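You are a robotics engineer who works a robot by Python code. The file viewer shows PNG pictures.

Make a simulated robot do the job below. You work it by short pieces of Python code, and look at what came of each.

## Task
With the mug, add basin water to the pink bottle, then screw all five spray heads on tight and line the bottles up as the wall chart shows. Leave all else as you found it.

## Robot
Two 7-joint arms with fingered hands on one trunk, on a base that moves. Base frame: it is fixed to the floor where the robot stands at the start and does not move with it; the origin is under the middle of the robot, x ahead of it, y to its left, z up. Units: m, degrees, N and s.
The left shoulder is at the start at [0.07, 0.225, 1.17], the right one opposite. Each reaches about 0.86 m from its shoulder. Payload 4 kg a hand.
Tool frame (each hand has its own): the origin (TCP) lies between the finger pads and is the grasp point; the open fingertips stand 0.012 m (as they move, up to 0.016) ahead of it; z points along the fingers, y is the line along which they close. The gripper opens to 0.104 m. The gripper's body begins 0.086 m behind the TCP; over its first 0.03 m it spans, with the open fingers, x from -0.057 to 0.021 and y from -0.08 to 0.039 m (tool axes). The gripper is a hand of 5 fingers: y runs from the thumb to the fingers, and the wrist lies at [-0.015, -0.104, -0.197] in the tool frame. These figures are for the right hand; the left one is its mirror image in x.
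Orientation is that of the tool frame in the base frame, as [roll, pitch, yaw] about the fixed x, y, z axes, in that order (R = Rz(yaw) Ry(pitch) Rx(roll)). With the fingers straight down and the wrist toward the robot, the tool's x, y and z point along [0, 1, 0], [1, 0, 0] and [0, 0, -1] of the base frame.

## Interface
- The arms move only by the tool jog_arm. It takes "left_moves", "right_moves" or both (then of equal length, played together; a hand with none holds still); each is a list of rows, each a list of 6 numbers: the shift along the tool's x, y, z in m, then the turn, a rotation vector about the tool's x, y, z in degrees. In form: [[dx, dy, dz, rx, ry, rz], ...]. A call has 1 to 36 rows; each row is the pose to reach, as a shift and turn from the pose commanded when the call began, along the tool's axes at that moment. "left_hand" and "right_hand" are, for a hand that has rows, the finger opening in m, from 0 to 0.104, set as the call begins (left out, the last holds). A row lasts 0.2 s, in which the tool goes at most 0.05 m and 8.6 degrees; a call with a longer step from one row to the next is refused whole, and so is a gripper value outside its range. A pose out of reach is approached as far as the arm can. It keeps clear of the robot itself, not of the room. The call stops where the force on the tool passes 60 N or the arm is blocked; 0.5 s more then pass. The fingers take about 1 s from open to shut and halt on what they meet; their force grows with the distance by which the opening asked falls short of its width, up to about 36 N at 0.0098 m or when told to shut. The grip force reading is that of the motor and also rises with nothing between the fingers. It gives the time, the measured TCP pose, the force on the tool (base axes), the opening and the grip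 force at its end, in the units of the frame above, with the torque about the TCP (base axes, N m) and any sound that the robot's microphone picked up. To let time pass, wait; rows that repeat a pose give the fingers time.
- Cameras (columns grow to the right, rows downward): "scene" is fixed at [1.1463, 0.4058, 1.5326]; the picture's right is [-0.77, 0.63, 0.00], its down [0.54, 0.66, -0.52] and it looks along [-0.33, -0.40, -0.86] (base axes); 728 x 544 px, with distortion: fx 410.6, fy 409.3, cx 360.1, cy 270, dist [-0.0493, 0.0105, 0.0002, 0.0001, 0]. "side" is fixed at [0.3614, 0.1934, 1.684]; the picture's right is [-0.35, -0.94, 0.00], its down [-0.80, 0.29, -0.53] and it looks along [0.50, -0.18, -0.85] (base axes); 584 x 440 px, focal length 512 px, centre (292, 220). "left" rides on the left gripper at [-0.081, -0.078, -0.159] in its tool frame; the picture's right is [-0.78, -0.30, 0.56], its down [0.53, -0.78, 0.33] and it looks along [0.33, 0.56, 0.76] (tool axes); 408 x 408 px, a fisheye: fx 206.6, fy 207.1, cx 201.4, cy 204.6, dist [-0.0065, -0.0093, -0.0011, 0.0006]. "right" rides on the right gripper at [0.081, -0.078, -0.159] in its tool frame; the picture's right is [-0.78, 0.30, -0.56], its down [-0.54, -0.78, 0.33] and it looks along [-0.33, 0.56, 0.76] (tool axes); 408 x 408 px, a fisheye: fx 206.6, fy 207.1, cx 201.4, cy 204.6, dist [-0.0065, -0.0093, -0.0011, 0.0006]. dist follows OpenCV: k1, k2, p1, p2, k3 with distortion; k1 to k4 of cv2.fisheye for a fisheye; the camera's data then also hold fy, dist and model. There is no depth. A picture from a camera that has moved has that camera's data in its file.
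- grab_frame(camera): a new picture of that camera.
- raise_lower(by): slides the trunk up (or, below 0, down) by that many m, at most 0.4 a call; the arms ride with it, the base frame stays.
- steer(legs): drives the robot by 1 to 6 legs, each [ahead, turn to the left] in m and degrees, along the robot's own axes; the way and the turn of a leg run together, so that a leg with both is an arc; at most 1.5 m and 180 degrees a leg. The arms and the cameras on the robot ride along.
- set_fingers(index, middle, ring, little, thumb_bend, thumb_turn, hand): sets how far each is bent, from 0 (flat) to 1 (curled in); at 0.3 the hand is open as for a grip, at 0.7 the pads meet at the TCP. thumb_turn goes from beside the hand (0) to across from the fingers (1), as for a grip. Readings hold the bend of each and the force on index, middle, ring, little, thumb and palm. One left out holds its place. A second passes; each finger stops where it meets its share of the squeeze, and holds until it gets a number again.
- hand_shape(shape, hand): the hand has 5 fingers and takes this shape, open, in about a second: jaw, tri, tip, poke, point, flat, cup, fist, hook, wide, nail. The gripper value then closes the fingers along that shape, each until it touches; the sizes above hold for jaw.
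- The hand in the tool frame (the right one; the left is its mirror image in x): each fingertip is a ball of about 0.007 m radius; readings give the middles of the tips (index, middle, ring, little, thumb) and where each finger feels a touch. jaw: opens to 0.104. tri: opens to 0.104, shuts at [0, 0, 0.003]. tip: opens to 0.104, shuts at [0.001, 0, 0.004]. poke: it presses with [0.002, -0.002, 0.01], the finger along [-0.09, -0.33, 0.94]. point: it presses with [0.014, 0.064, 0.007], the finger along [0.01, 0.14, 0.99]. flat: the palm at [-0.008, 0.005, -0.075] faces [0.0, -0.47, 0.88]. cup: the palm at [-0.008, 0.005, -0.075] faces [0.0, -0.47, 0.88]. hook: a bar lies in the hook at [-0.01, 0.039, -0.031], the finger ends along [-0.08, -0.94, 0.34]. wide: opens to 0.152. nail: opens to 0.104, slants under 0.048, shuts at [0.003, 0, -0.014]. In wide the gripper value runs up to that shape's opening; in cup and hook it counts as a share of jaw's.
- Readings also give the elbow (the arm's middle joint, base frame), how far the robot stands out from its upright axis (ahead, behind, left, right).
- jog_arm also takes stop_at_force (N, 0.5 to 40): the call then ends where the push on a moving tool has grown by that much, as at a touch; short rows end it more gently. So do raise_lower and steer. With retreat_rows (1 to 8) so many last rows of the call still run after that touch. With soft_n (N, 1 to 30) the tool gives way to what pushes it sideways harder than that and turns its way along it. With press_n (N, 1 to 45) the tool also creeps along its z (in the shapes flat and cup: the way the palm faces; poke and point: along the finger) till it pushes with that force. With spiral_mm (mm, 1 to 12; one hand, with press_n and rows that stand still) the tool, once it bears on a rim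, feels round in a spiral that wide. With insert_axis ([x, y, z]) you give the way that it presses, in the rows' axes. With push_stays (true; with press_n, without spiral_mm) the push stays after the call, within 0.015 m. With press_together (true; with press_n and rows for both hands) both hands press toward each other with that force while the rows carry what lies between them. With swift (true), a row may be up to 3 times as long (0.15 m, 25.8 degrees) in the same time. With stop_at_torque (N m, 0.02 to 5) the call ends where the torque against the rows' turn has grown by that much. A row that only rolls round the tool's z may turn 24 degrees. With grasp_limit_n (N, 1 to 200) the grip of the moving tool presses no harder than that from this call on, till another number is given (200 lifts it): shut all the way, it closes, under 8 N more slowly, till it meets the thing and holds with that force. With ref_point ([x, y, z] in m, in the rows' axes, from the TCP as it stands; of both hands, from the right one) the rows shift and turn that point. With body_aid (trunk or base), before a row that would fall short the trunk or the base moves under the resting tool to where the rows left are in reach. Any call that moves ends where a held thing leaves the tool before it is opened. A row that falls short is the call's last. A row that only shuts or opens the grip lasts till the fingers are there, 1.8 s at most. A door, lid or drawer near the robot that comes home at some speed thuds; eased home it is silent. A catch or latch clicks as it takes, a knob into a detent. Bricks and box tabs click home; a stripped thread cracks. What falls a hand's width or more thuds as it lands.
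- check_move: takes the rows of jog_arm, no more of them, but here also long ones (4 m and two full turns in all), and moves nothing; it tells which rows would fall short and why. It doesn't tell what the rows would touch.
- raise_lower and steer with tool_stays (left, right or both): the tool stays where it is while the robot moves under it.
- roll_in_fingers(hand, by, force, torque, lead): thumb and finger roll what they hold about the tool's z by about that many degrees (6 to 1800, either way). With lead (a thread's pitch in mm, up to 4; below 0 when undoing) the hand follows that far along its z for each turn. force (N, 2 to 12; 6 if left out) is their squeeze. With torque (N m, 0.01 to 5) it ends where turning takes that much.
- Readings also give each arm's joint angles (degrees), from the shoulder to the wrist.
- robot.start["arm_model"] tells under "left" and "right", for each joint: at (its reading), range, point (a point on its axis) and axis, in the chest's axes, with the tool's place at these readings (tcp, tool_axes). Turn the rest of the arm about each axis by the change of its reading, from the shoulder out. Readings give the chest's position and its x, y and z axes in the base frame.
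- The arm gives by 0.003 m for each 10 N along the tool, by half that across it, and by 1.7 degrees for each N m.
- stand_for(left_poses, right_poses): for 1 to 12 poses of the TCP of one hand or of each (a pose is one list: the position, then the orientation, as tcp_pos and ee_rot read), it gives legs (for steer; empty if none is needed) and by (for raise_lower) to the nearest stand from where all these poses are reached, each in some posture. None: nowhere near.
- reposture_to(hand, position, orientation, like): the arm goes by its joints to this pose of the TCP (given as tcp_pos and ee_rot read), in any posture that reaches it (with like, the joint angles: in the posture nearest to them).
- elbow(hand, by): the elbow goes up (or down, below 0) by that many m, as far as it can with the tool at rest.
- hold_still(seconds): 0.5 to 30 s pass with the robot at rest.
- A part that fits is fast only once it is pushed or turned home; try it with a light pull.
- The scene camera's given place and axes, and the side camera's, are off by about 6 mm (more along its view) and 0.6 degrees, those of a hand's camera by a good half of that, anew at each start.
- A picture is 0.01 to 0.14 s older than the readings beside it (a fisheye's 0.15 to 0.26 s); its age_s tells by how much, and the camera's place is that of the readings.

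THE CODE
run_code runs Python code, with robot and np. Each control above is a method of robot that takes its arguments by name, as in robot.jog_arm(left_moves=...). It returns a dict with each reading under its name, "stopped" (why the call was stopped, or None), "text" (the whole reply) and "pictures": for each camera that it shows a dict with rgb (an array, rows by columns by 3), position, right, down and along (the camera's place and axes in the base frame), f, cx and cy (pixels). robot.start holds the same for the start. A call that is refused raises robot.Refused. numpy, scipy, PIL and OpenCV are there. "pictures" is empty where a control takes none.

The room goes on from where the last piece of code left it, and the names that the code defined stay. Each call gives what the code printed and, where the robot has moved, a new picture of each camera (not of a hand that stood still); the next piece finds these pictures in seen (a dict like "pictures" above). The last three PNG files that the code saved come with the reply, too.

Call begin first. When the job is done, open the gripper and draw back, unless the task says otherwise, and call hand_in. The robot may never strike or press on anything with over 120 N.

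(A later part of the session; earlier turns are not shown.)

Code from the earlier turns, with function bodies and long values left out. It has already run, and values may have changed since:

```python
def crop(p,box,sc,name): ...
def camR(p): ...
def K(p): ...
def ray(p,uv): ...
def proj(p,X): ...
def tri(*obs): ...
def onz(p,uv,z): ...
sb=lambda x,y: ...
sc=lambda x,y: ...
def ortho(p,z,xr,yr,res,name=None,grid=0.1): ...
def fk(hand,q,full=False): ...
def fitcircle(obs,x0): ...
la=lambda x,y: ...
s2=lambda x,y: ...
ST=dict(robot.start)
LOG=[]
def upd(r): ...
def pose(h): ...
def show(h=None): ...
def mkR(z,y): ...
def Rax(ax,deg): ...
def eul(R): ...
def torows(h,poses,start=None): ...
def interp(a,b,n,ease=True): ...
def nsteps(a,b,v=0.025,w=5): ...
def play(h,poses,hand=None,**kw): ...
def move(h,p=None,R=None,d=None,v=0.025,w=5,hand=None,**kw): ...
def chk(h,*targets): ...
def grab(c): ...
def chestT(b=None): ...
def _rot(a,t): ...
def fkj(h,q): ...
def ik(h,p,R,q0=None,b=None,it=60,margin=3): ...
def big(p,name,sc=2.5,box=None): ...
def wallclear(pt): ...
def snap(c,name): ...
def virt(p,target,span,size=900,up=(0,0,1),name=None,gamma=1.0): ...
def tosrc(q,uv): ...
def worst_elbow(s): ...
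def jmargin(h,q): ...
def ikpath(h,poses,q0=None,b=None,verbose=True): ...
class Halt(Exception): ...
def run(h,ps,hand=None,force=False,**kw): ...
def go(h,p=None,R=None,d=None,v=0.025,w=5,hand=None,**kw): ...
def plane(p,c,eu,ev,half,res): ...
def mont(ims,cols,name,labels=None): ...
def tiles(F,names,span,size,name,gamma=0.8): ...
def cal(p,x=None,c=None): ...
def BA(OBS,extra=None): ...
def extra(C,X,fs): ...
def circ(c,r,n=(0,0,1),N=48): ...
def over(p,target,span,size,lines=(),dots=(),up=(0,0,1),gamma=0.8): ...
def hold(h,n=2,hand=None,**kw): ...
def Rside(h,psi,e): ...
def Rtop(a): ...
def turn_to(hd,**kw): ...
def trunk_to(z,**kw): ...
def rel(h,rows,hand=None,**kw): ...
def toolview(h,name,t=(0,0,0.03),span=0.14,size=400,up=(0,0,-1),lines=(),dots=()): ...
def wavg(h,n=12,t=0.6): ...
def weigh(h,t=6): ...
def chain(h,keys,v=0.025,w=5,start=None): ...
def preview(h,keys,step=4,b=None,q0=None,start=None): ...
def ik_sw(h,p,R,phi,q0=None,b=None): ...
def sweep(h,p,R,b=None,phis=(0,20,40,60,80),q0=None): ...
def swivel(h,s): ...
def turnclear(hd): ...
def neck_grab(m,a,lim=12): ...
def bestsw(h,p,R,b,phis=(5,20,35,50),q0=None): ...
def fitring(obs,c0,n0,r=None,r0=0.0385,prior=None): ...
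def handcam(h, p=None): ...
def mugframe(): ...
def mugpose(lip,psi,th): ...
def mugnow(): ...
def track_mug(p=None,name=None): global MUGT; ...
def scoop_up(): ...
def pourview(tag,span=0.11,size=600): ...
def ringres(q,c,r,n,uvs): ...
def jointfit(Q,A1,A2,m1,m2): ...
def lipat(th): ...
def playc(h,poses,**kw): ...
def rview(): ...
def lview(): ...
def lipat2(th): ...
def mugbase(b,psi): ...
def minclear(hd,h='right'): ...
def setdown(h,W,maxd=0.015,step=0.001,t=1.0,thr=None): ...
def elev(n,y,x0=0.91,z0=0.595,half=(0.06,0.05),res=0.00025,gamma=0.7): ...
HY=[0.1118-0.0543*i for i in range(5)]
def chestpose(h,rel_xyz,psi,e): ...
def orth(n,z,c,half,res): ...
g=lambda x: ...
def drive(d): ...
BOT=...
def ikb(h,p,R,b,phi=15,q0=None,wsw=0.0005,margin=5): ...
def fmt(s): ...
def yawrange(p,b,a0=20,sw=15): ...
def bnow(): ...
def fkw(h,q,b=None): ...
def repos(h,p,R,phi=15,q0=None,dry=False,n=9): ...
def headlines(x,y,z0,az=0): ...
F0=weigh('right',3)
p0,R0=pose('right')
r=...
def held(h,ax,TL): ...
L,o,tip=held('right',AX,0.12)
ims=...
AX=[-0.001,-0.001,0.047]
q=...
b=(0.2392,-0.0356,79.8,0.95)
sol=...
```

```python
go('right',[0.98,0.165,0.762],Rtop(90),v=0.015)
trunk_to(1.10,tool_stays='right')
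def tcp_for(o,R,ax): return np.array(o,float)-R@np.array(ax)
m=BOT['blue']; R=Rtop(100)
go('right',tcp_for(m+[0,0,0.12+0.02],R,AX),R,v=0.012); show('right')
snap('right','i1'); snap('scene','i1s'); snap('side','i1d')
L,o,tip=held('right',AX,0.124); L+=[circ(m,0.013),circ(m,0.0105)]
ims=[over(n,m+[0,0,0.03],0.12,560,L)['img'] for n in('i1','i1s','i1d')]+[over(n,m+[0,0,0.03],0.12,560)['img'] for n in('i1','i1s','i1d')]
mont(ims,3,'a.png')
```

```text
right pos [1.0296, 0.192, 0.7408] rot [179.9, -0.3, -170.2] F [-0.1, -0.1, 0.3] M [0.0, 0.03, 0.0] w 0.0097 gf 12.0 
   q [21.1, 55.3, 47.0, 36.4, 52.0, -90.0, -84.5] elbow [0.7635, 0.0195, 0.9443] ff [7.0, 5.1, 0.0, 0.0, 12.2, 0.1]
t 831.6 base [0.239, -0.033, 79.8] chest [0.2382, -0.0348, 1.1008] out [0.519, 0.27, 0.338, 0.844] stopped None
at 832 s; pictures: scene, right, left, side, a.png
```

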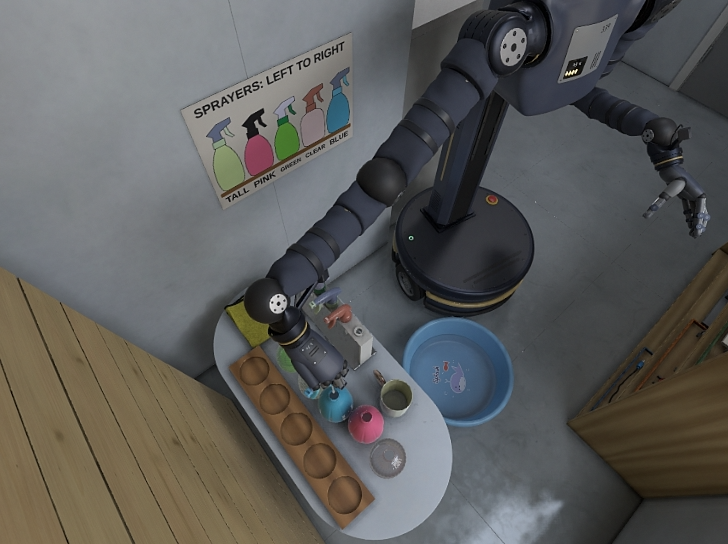

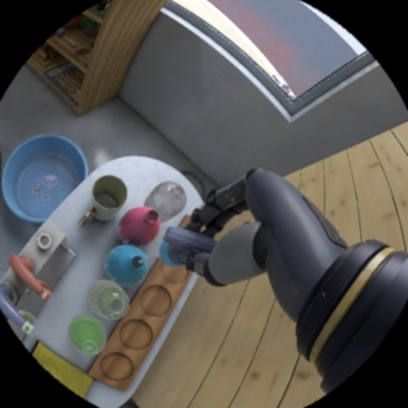

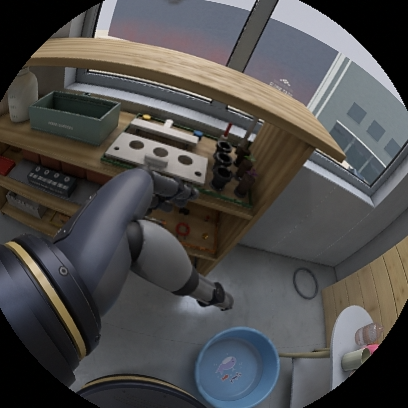

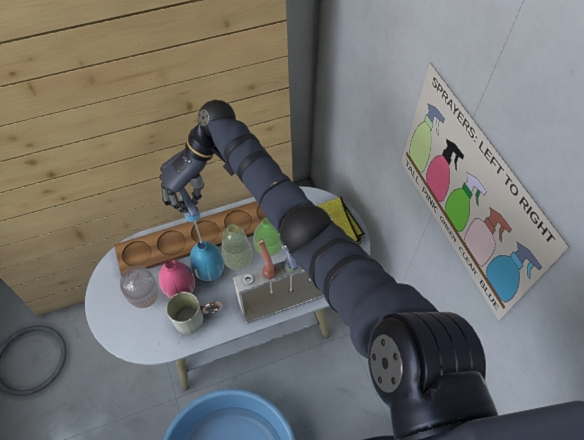

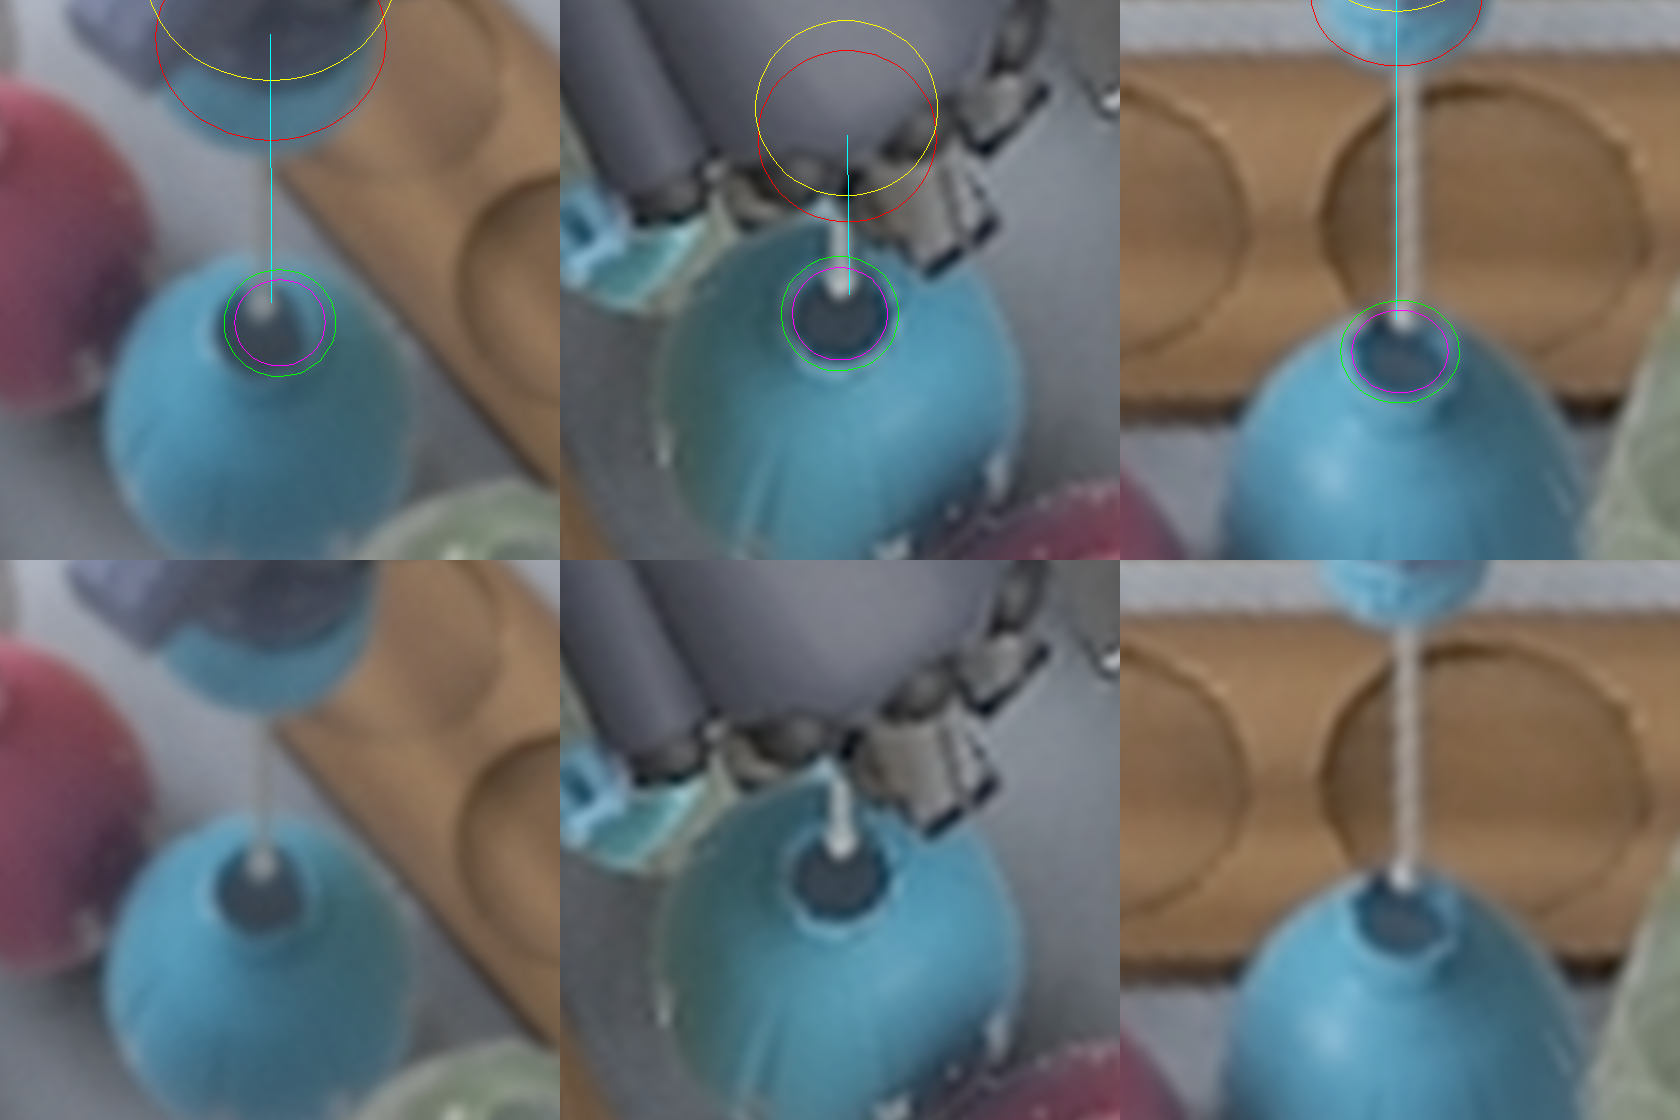

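```python
r=upd(robot.raise_lower(by=-0.04,stop_at_force=2)); print(r['stopped'],weigh('right',1))
if not r['stopped']:
    r=upd(robot.raise_lower(by=-0.088,stop_at_force=2)); print(r['stopped'])
show('right'); print(weigh('right',2))
snap('right','i2'); snap('scene','i2s'); snap('side','i2d')
L,o,tip=held('right',AX,0.02); L+=[circ(m,0.013),circ(m-[0,0,0.014],0.013)]
ims=[over(n,m+[0,0,0.01],0.1,560,L)['img'] for n in('i2','i2s','i2d')]+[over(n,m+[0,0,0.01],0.1,560)['img'] for n in('i2','i2s','i2d')]
mont(ims,3,'a.png'); print(o,m)
```

```text
None [ 0.28 -0.34 -0.48]
None
right pos [1.0298, 0.1921, 0.6131] rot [179.9, -0.3, -170.2] F [-0.5, -0.3, -0.2] M [-0.01, 0.03, -0.01] w 0.0095 gf 11.5 
   q [21.3, 55.4, 46.7, 36.0, 52.2, -89.7, -84.7] elbow [0.763, 0.0203, 0.815] ff [7.2, 3.9, 0.0, 0.0, 11.3, 0.0]
t 841.9 base [0.239, -0.033, 79.8] chest [0.2387, -0.0348, 0.9735] out [0.519, 0.27, 0.339, 0.845] stopped None
[ 0.01  0.15 -0.17]
[1.0306 0.1912 0.5661] [1.0317 0.1906 0.553 ]
at 844 s; pictures: scene, right, left, side, a.png
```

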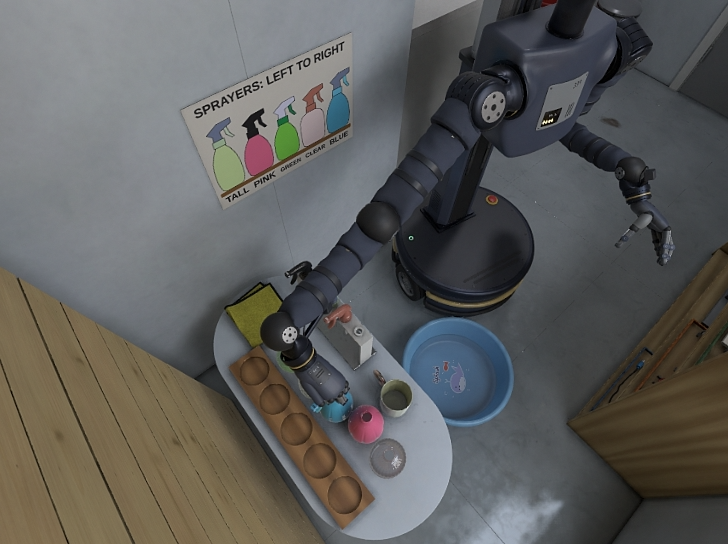

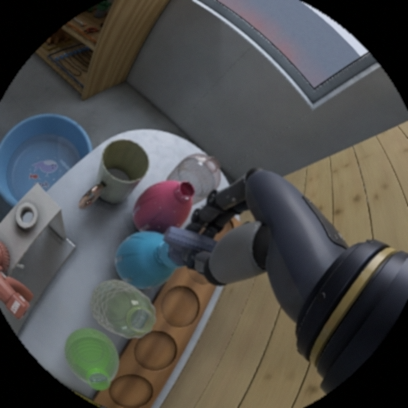

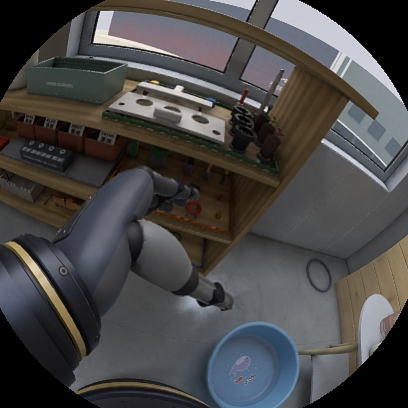

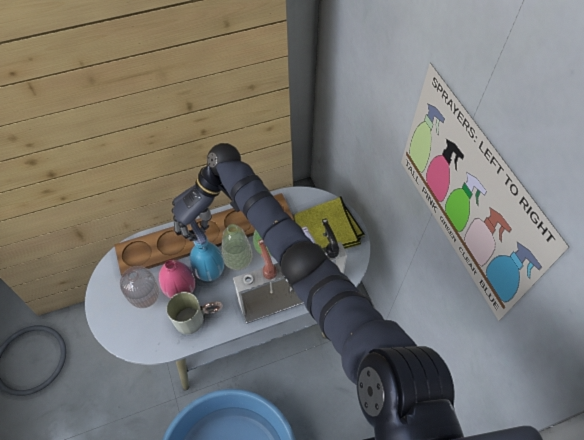

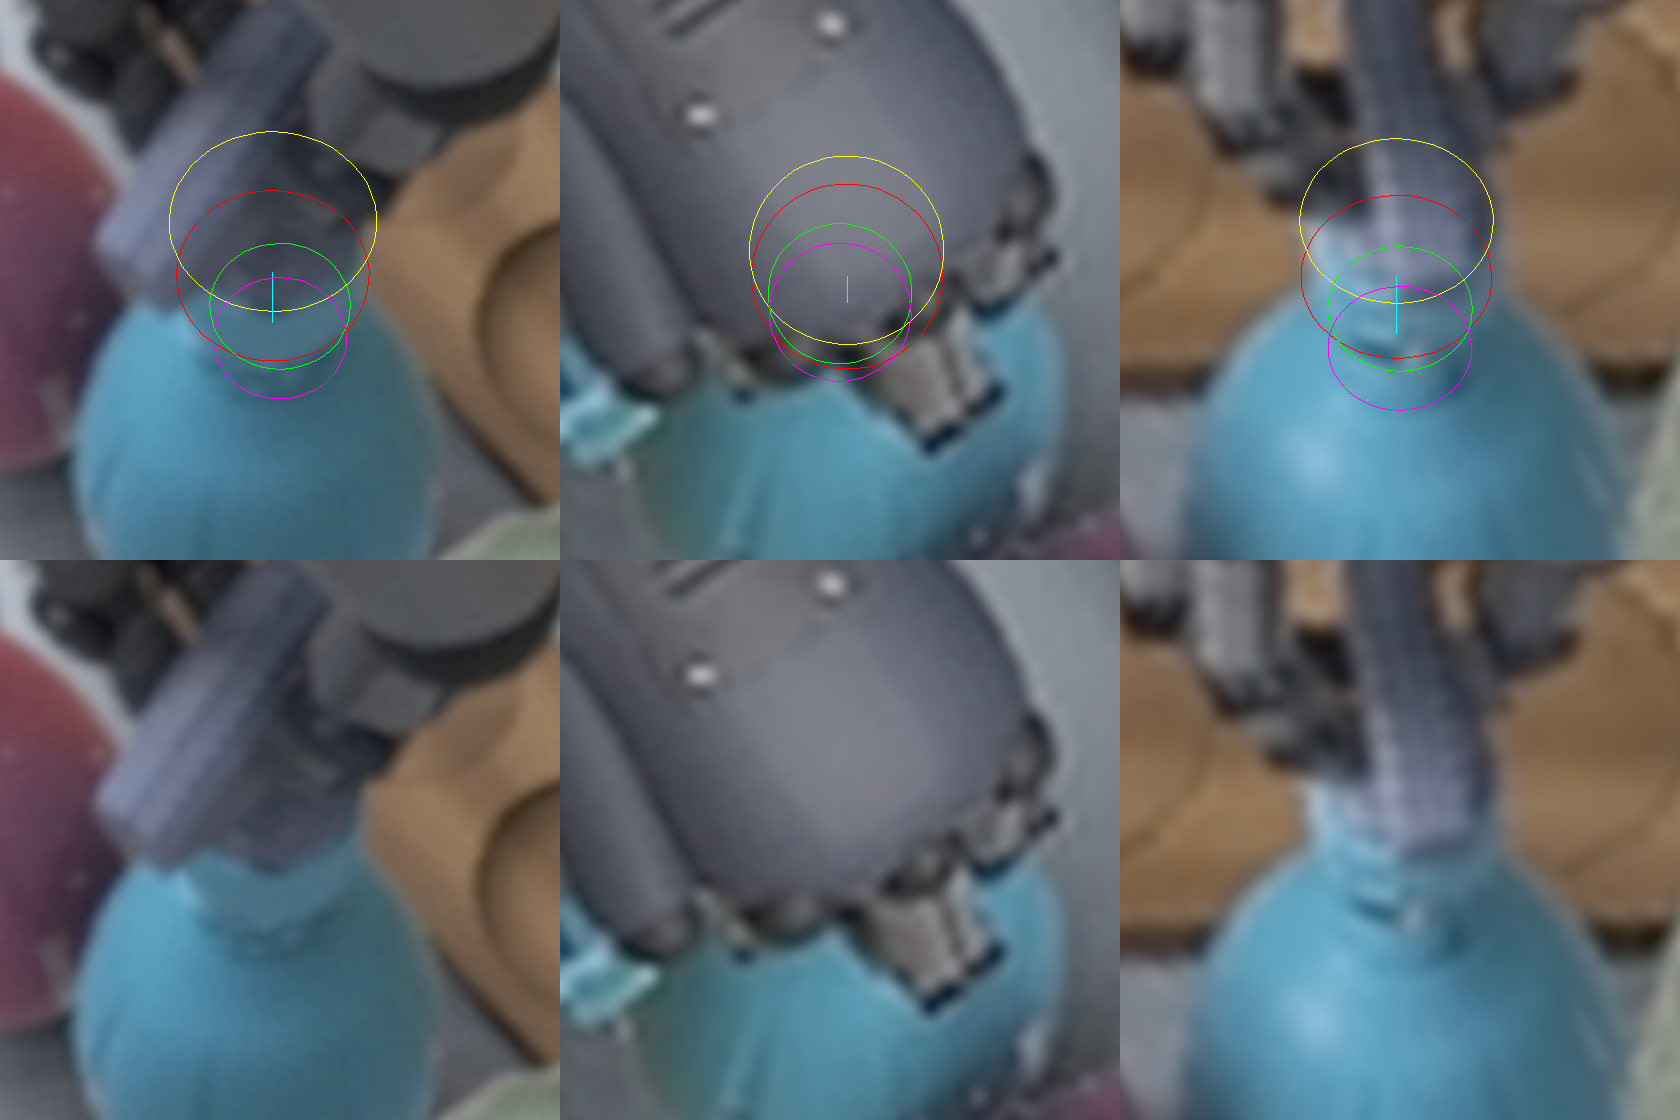

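```python
def step_down(h,n,st=0.001,thr=2.0,t=0.8):
    out=[]
    for i in range(n):
        rel(h,[[0,0,st,0,0,0]]); f=weigh(h,t); out.append(f)
        print(i+1,'z %.4f'%ST[h+'_tcp_pos'][2],np.round(f,2),ST[h+'_moment'],ST[h+'_finger forces'],[k for k in LOG[-2]['text'].split('\n') if 'sound' in k.lower() or 'hear' in k.lower()])
        if f[2]>thr: break
    return out
rel('right',[[0,0,0.002*(i+1),0,0,0] for i in range(4)],stop_at_force=2)
o=step_down('right',20)
show('right')
snap('right','i3'); snap('side','i3d')
L,o,tip=held('right',AX,0.02); L+=[circ(m,0.013),circ(m-[0,0,0.014],0.013)]
ims=[over(n,m+[0,0,0.01],0.1,560,L)['img'] for n in('i3','i3d')]+[over(n,m+[0,0,0.01],0.1,560)['img'] for n in('i3','i3d')]
mont(ims,2,'a.png'); print(o,m)
```

```text
1 z 0.6040 [ 0.22 -0.09 -0.37] [-0.02, 0.01, -0.01] [6.1, 4.2, 0.0, 0.1, 11.4, 0.0] []
2 z 0.6025 [-0.08 -0.02 -0.57] [-0.01, 0.0, 0.03] [6.0, 4.1, 0.0, 0.0, 11.2, 0.1] []
3 z 0.6032 [0.36 0.04 0.08] [0.02, 0.05, -0.04] [6.5, 3.4, 0.1, 0.1, 11.4, 0.1] []
4 z 0.6017 [0.74 0.14 1.95] [0.0, 0.03, 0.0] [4.5, 2.8, 0.0, 0.0, 9.8, 0.0] []
5 z 0.6025 [ 0.16 -0.47  2.89] [-0.03, 0.01, 0.0] [6.5, 4.1, 0.1, 0.0, 11.9, 0.0] []
right pos [1.0307, 0.1911, 0.6025] rot [179.8, -0.2, -170.2] F [0.4, -0.3, 3.3] M [-0.03, 0.01, 0.0] w 0.0096 gf 11.6 
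   q [22.2, 55.6, 46.1, 33.0, 52.1, -88.0, -86.7] elbow [0.7622, 0.0227, 0.8168] ff [6.5, 4.1, 0.1, 0.0, 11.9, 0.0]
t 852.5 base [0.239, -0.033, 79.8] chest [0.2382, -0.0359, 0.9729] out [0.519, 0.27, 0.339, 0.845] stopped None
[1.0317 0.1904 0.5555] [1.0317 0.1906 0.553 ]
at 852 s; pictures: scene, right, side, a.png
```

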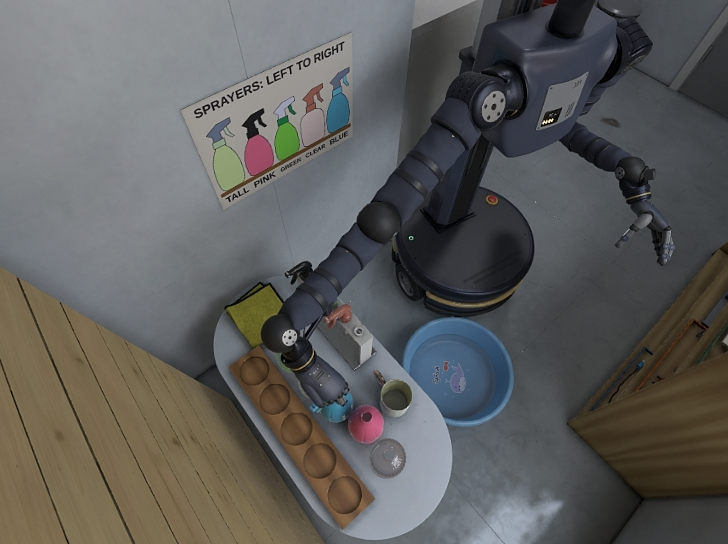

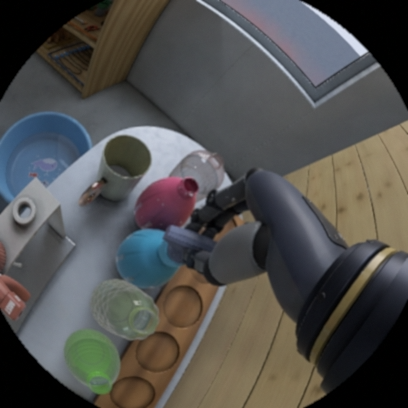

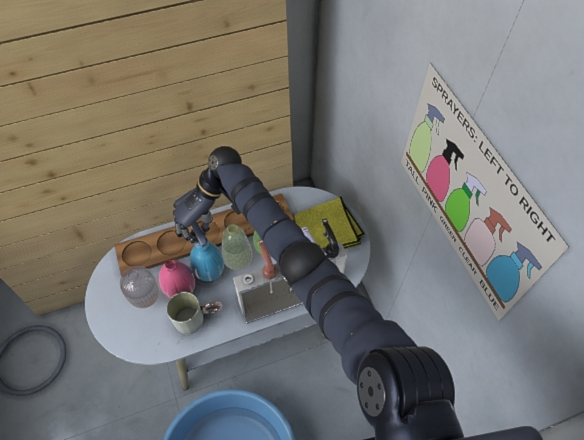

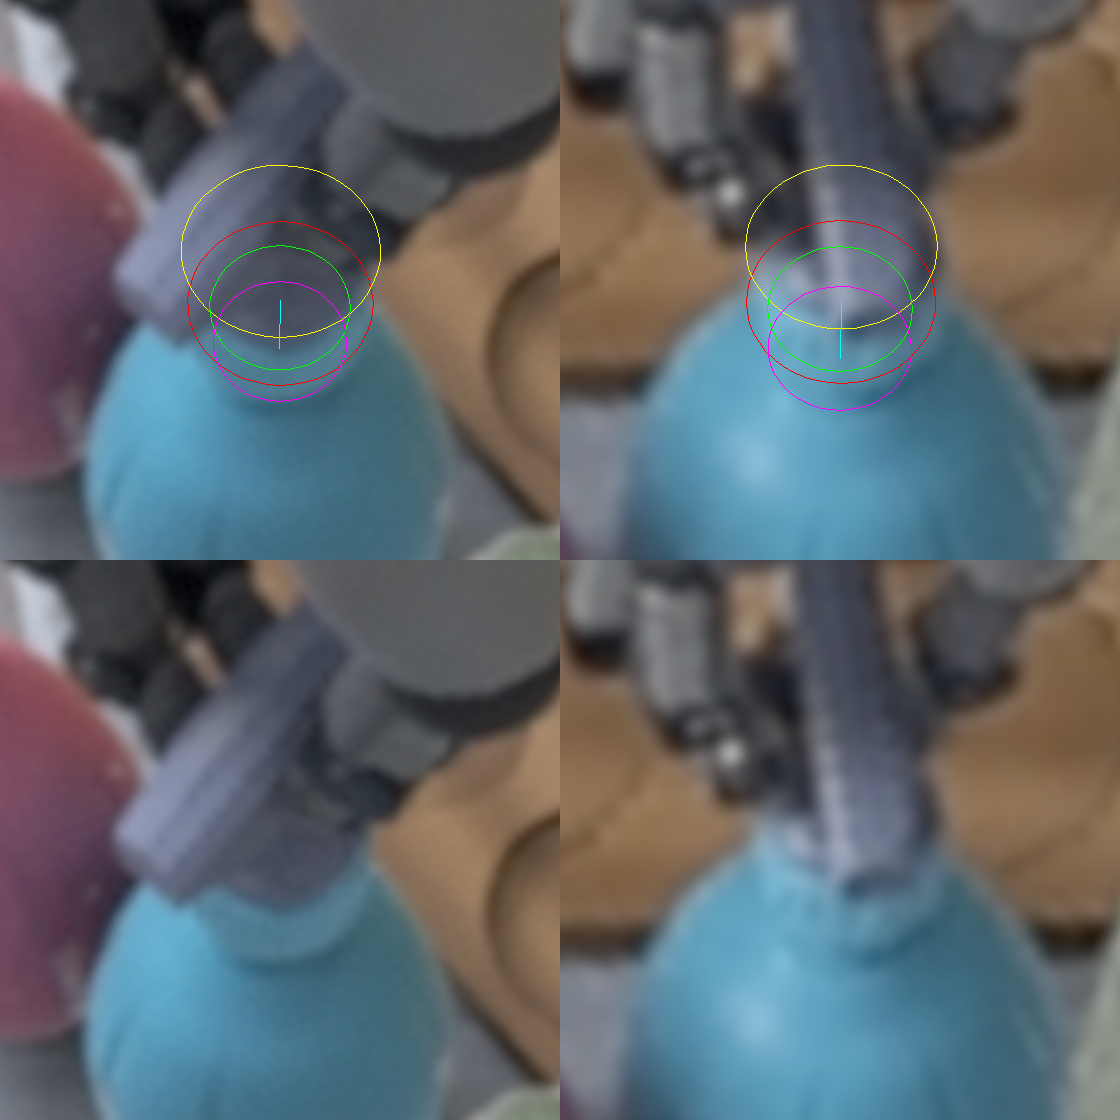

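```python
def yaw_of(h='right'):
    R=pose(h)[1]; return np.degrees(np.arctan2(R[1,1],R[0,1]))
def snd(r): 
    return {k:v for k,v in r.items() if 'sound' in k.lower() or 'hear' in k.lower() or 'micro' in k.lower()}
def twist(deg,ax,per=5,press=3,tq=0.15,h='right',tail=2,**kw):
    n=int(np.ceil(abs(deg)/per)); rows=[[0,0,0,0,0,deg*(i+1)/n] for i in range(n)]; rows+=[rows[-1]]*tail
    if press: kw['press_n']=press
    if tq: kw['stop_at_torque']=tq
    r=rel(h,rows,ref_point=[float(x) for x in ax],**kw)
    p,R=pose(h); o=p+R@np.array(ax)
    print('yaw %.1f'%yaw_of(h),'axis',np.round(o,4),'F',r.get(h+'_mean force',r[h+'_force']),'M',r[h+'_moment'],'w',r[h+'_gripper_width'],r[h+'_finger forces'],'q',np.round(r[h+'_joint angles']).astype(int).tolist(),snd(r))
    return r
r=twist(30,AX); print(r['text'])
for i in range(2):
    if r['stopped']: break
    r=twist(30,AX)
snap('right','i4'); snap('side','i4d'); snap('scene','i4s')
L,o,tip=held('right',AX,0.02); L+=[circ(m,0.013),circ(m-[0,0,0.014],0.013)]
ims=[over(n,m+[0,0,-0.02],0.16,560,L)['img'] for n in('i4','i4d','i4s')]+[over(n,m+[0,0,-0.02],0.16,560)['img'] for n in('i3d','i4d','i4s')]
mont(ims,3,'a.png')
```

```text
yaw 69.8 axis [1.0311 0.1919 0.5456] F [-0.5, 0.92, 1.61] M [0.0, 0.0, 0.05] w 0.0095 [6.4, 4.8, 0.0, 0.0, 12.1, 0.0] q [10, 43, 56, 59, 43, -78, -53] {}
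t: 854.6
left_tcp_pos: [0.1902, 0.4388, 0.642]
left_ee_rot: [-179.7, 55.1, -155.1]
left_force: [0.2, 0.1, -0.1]
left_mean force: [0.0, 0.27, -0.03]
left_moment: [-0.01, 0.02, 0.04]
left_gripper_width: 0.098
left_finger_force: 0.1
left_shape: jaw
left_bend: [0.31, 0.3, 0.3, 0.3, 0.33, 0.97]
left_finger forces: [0.0, 0.0, 0.0, 0.1, 0.0, 0.0]
left_fingertips: [[-0.0066, 0.0565, 0.0041], [0.0117, 0.0592, 0.004], [0.0282, 0.0607, 0.0], [0.0427, 0.0571, -0.0183], [-0.0003, -0.06, 0.0026]]
left_joint angles: [-18.7, 10.3, -8.7, 129.7, 5.4, -46.8, 69.2]
left_elbow: [-0.0409, -0.0019, 0.6573]
right_tcp_pos: [1.0304, 0.1932, 0.5926]
right_ee_rot: [180.0, 0.1, 159.8]
right_force: [-0.8, 0.5, 2.9]
right_mean force: [-0.5, 0.92, 1.61]
right_moment: [0.0, 0.0, 0.05]
right_gripper_width: 0.0095
right_finger_force: 12.3
right_shape: tri
right_bend: [0.67, 0.68, 1.0, 1.0, 0.66, 1.0]
right_finger forces: [6.4, 4.8, 0.0, 0.0, 12.1, 0.0]
right_fingertips: [[0.0083, 0.0104, 0.0039], [-0.0092, 0.0104, 0.0039], [-0.0252, -0.0042, -0.0665], [-0.0376, -0.0047, -0.0703], [0.0006, -0.0116, 0.0018]]
right_touch: [[0.0089, 0.0063, 0.0044], [-0.0088, 0.0053, 0.0037], -, -, [0.0004, -0.0101, 0.0026]]
right_joint angles: [10.0, 42.9, 56.2, 59.4, 42.8, -78.2, -52.8]
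right_elbow: [0.713, 0.0032, 0.7476]
right joints allow a turn about the tool's z of: [150.0, -30.0]
trunk travel left (down, up): [-0.467, 0.473]
robot x, y, heading: [0.239, -0.033, 79.8]
stands out: [0.519, 0.27, 0.34, 0.805]
chest position: [0.238, -0.0359, 0.973]
chest axes: [[0.1767, 0.9843, 0.0001], [-0.9843, 0.1767, -0.0005], [-0.0005, 0.0, 1.0]]
stops so far: 4
yaw 39.8 axis [1.0324 0.1899 0.5442] F [0.0, -0.37, 2.71] M [0.04, -0.02, 0.07] w 0.009 [5.6, 5.8, 0.0, 0.0, 13.1, 0.0] q [10, 34, 57, 74, 22, -73, -20] {}
yaw 10.0 axis [1.032  0.1901 0.5439] F [-0.49, -0.85, 3.54] M [-0.01, 0.04, 0.03] w 0.0089 [5.9, 4.7, 0.0, 0.0, 14.3, 0.1] q [16, 28, 55, 78, -4, -73, 11] {}
at 859 s; pictures: scene, right, side, a.png
```

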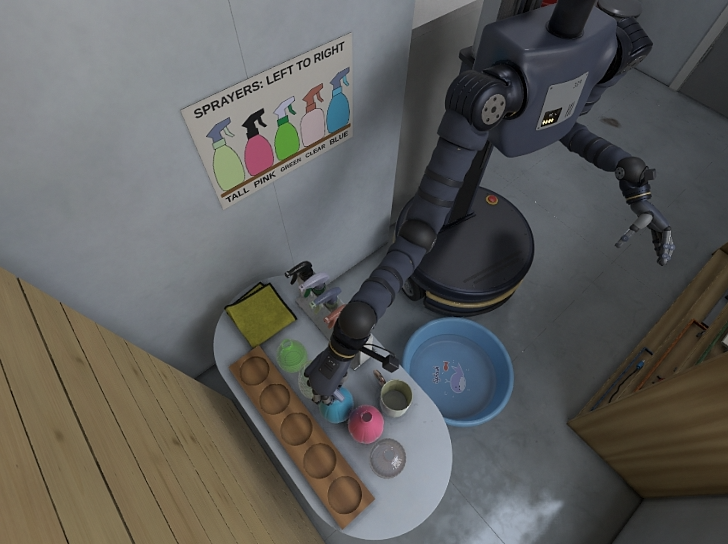

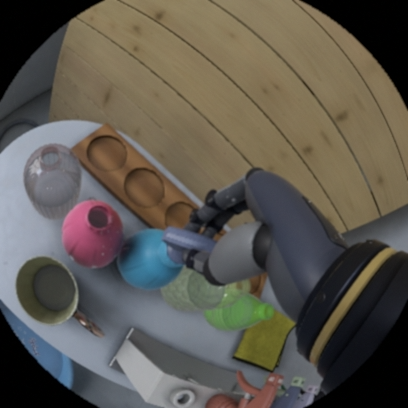

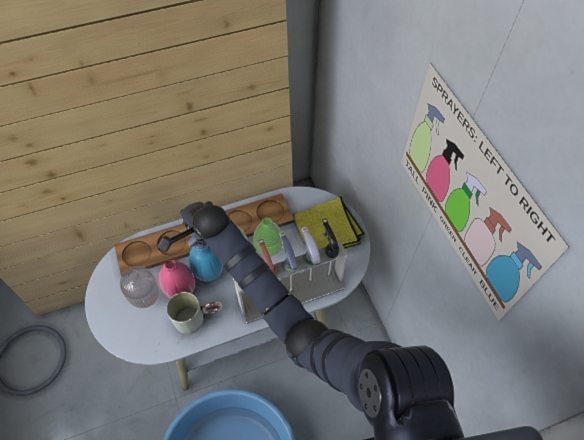

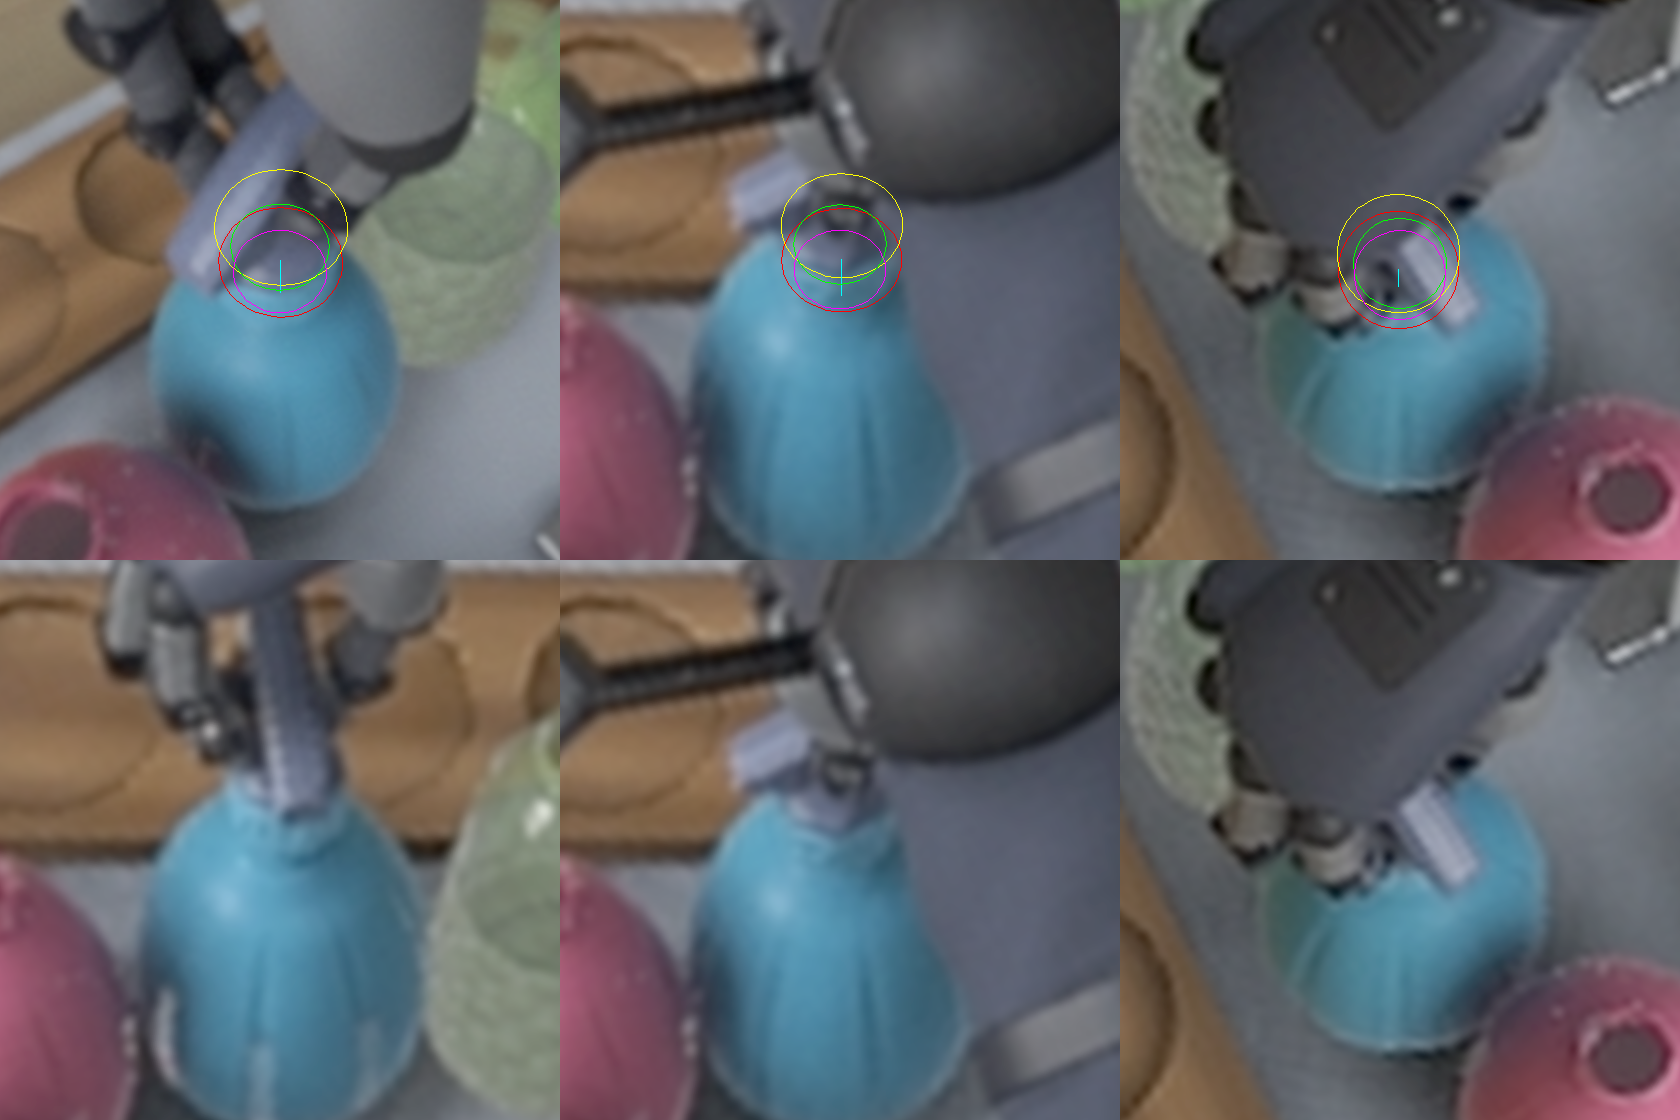

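```python
for i in range(6):
    rel('right',[[0,0,-0.001,0,0,0]]); f=weigh('right',1.5); print(i+1,ST['right_tcp_pos'],f,ST['right_moment'],ST['right_gripper_width'])
snap('right','i5'); snap('side','i5d'); snap('scene','i5s')
ims=[over(n,m+[0,0,-0.02],0.16,560)['img'] for n in('i4','i4d','i4s','i5','i5d','i5s')]
mont(ims,3,'a.png')
```

```text
1 [1.0322, 0.1907, 0.5932] [0.26 0.46 1.12] [0.02, -0.01, 0.01] 0.0095
2 [1.0314, 0.1928, 0.593] [ 0.26  0.09 -1.32] [-0.01, -0.01, -0.03] 0.0094
3 [1.0336, 0.1917, 0.5936] [ 0.07  0.43 -3.45] [0.01, 0.01, -0.01] 0.0074
4 [1.0335, 0.1917, 0.5937] [-0.07  0.35 -3.45] [-0.01, 0.0, -0.02] 0.0068
5 [1.0324, 0.1927, 0.5933] [-0.18 -0.17 -4.04] [-0.01, -0.05, -0.02] 0.0062
6 [1.0326, 0.1913, 0.5953] [ 0.17  0.28 -4.04] [0.02, 0.0, 0.02] 0.0069
at 874 s; pictures: scene, side, a.png
```

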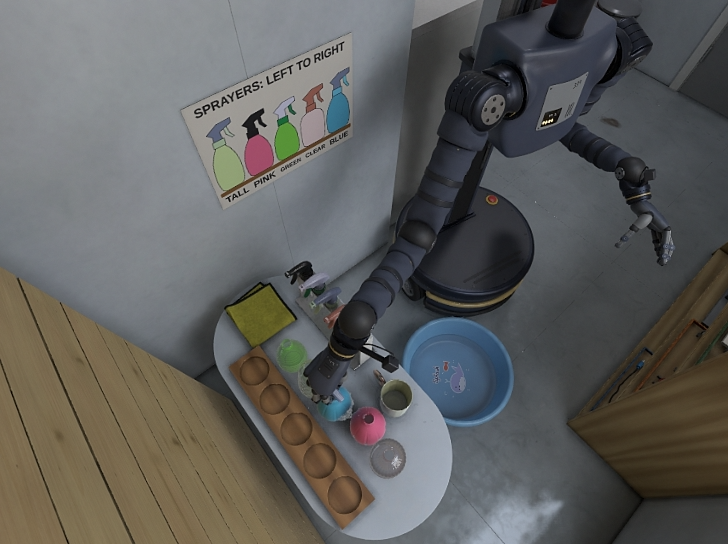

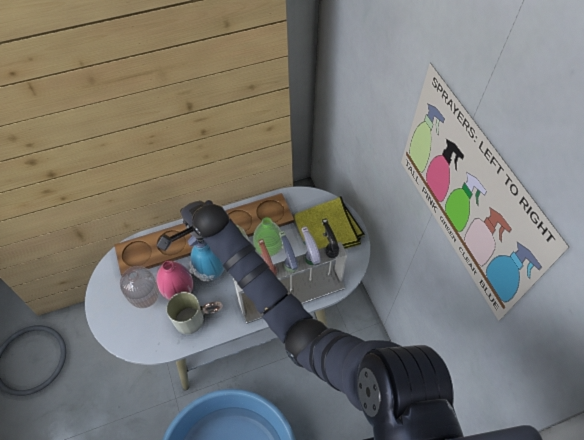

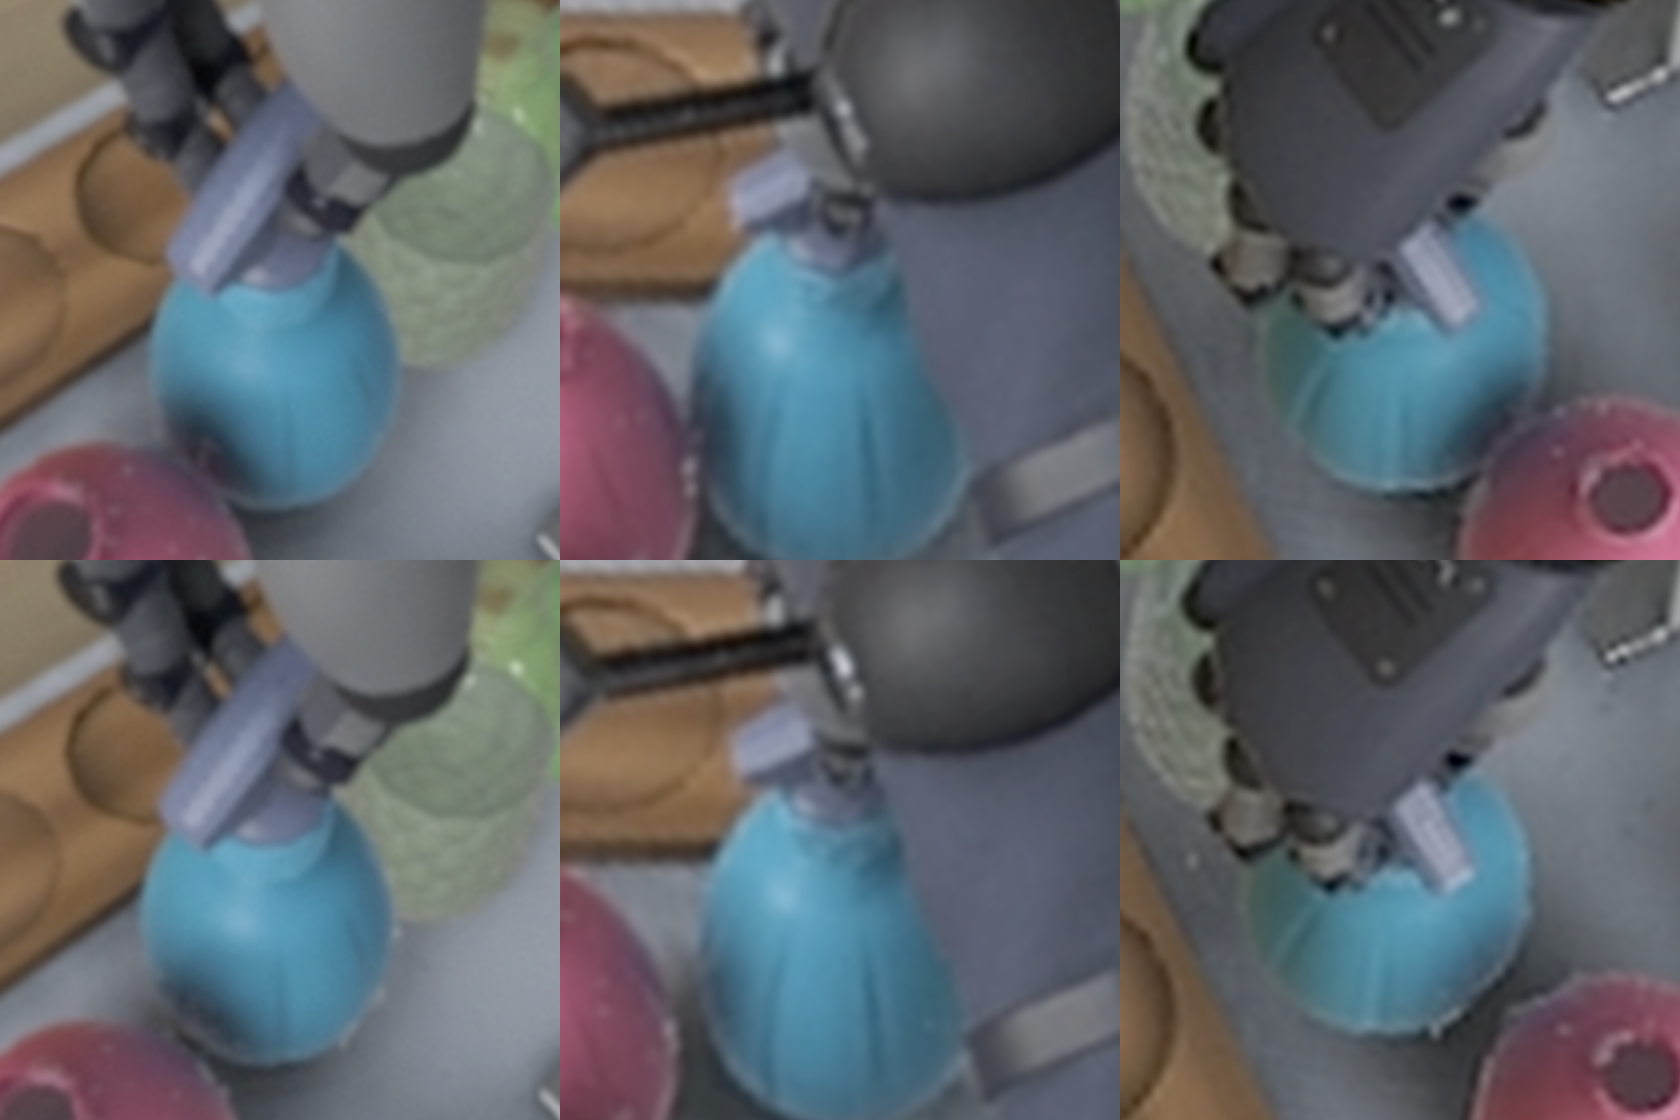

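```python
for r in LOG[-13:]:
    print(r['t'],r['right_tcp_pos'],r['right_force'],r['right_gripper_width'],r['right_finger forces'],[k for k in r if k not in ('text','t') and not k.startswith(('left_','right_'))][7:])
print(ST['right_touch'],ST['right_fingertips'])
snap('right','i6'); snap('side','i6d'); snap('scene','i6s')
ims=[over(n,[1.02,0.22,0.47],0.3,560)['img'] for n in('i4','i4d','i4s','i6','i6d','i6s')]
mont(ims,3,'a.png')
```

```text
864.6 [1.032, 0.1908, 0.5933] [0.6, 0.0, -1.2] 0.0094 [4.2, 2.9, 0.1, 0.0, 8.3, 0.1] ['stops so far']
866.1 [1.0314, 0.1928, 0.593] [0.3, -0.4, -1.2] 0.0094 [4.1, 2.9, 0.1, 0.0, 8.3, 0.0] []
866.8 [1.0334, 0.1932, 0.593] [-0.5, 0.4, -3.2] 0.0089 [4.2, 2.6, 0.0, 0.0, 8.4, 0.0] ['stops so far']
868.3 [1.0336, 0.1917, 0.5936] [-1.2, 0.8, -3.5] 0.0074 [5.5, 4.7, 0.0, 0.0, 11.2, 0.0] []
868.6 [1.0336, 0.1917, 0.5936] [0.2, 0.7, -3.8] 0.0074 [5.5, 4.7, 0.0, 0.0, 11.2, 0.1] ['stops so far']
870.1 [1.0335, 0.1917, 0.5937] [-0.1, -0.9, -3.7] 0.0068 [5.5, 4.5, 0.0, 0.0, 11.0, 0.0] []
870.5 [1.0336, 0.1917, 0.5938] [-0.7, -0.9, -4.4] 0.0064 [5.2, 4.7, 0.0, 0.1, 10.8, 0.0] ['stops so far']
872.0 [1.0324, 0.1927, 0.5933] [-0.6, 0.3, -4.5] 0.0062 [5.3, 4.8, 0.0, 0.1, 11.5, 0.0] []
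872.5 [1.0338, 0.1901, 0.5923] [0.4, -0.7, -2.5] 0.0062 [5.4, 4.6, 0.0, 0.0, 11.7, 0.1] ['stops so far']
874.0 [1.0326, 0.1913, 0.5953] [0.4, 0.4, -4.2] 0.0069 [5.6, 5.0, 0.1, 0.1, 12.4, 0.0] []
Traceback (most recent call last):
  File "code112", line 3, in <module>
    print(r['t'],r['right_tcp_pos'],r['right_force'],r['right_gripper_width'],r['right_finger forces'],[k for k in r if k not in ('text','t') and not k.startswith(('left_','right_'))][7:])
          ~^^^^^
KeyError: 't'
at 874 s; pictures: none, as the robot has not moved
```

```python
print(ST['right_touch'],ST['right_fingertips'])
snap('right','i6'); snap('side','i6d'); snap('scene','i6s')
ims=[over(n,[1.02,0.22,0.47],0.3,560)['img'] for n in('i4','i4d','i4s','i6','i6d','i6s')]
mont(ims,3,'a.png')
```

```text
[[0.0093, 0.0049, 0.0037], [-0.0091, 0.0052, 0.0036], None, None, [0.0003, -0.0112, 0.0033]] [[0.0094, 0.0101, 0.0039], [-0.0086, 0.0101, 0.0041], [-0.0252, -0.0042, -0.0665], [-0.0376, -0.0047, -0.0703], [0.0001, -0.0131, 0.0029]]
at 878 s; pictures: a.png
```

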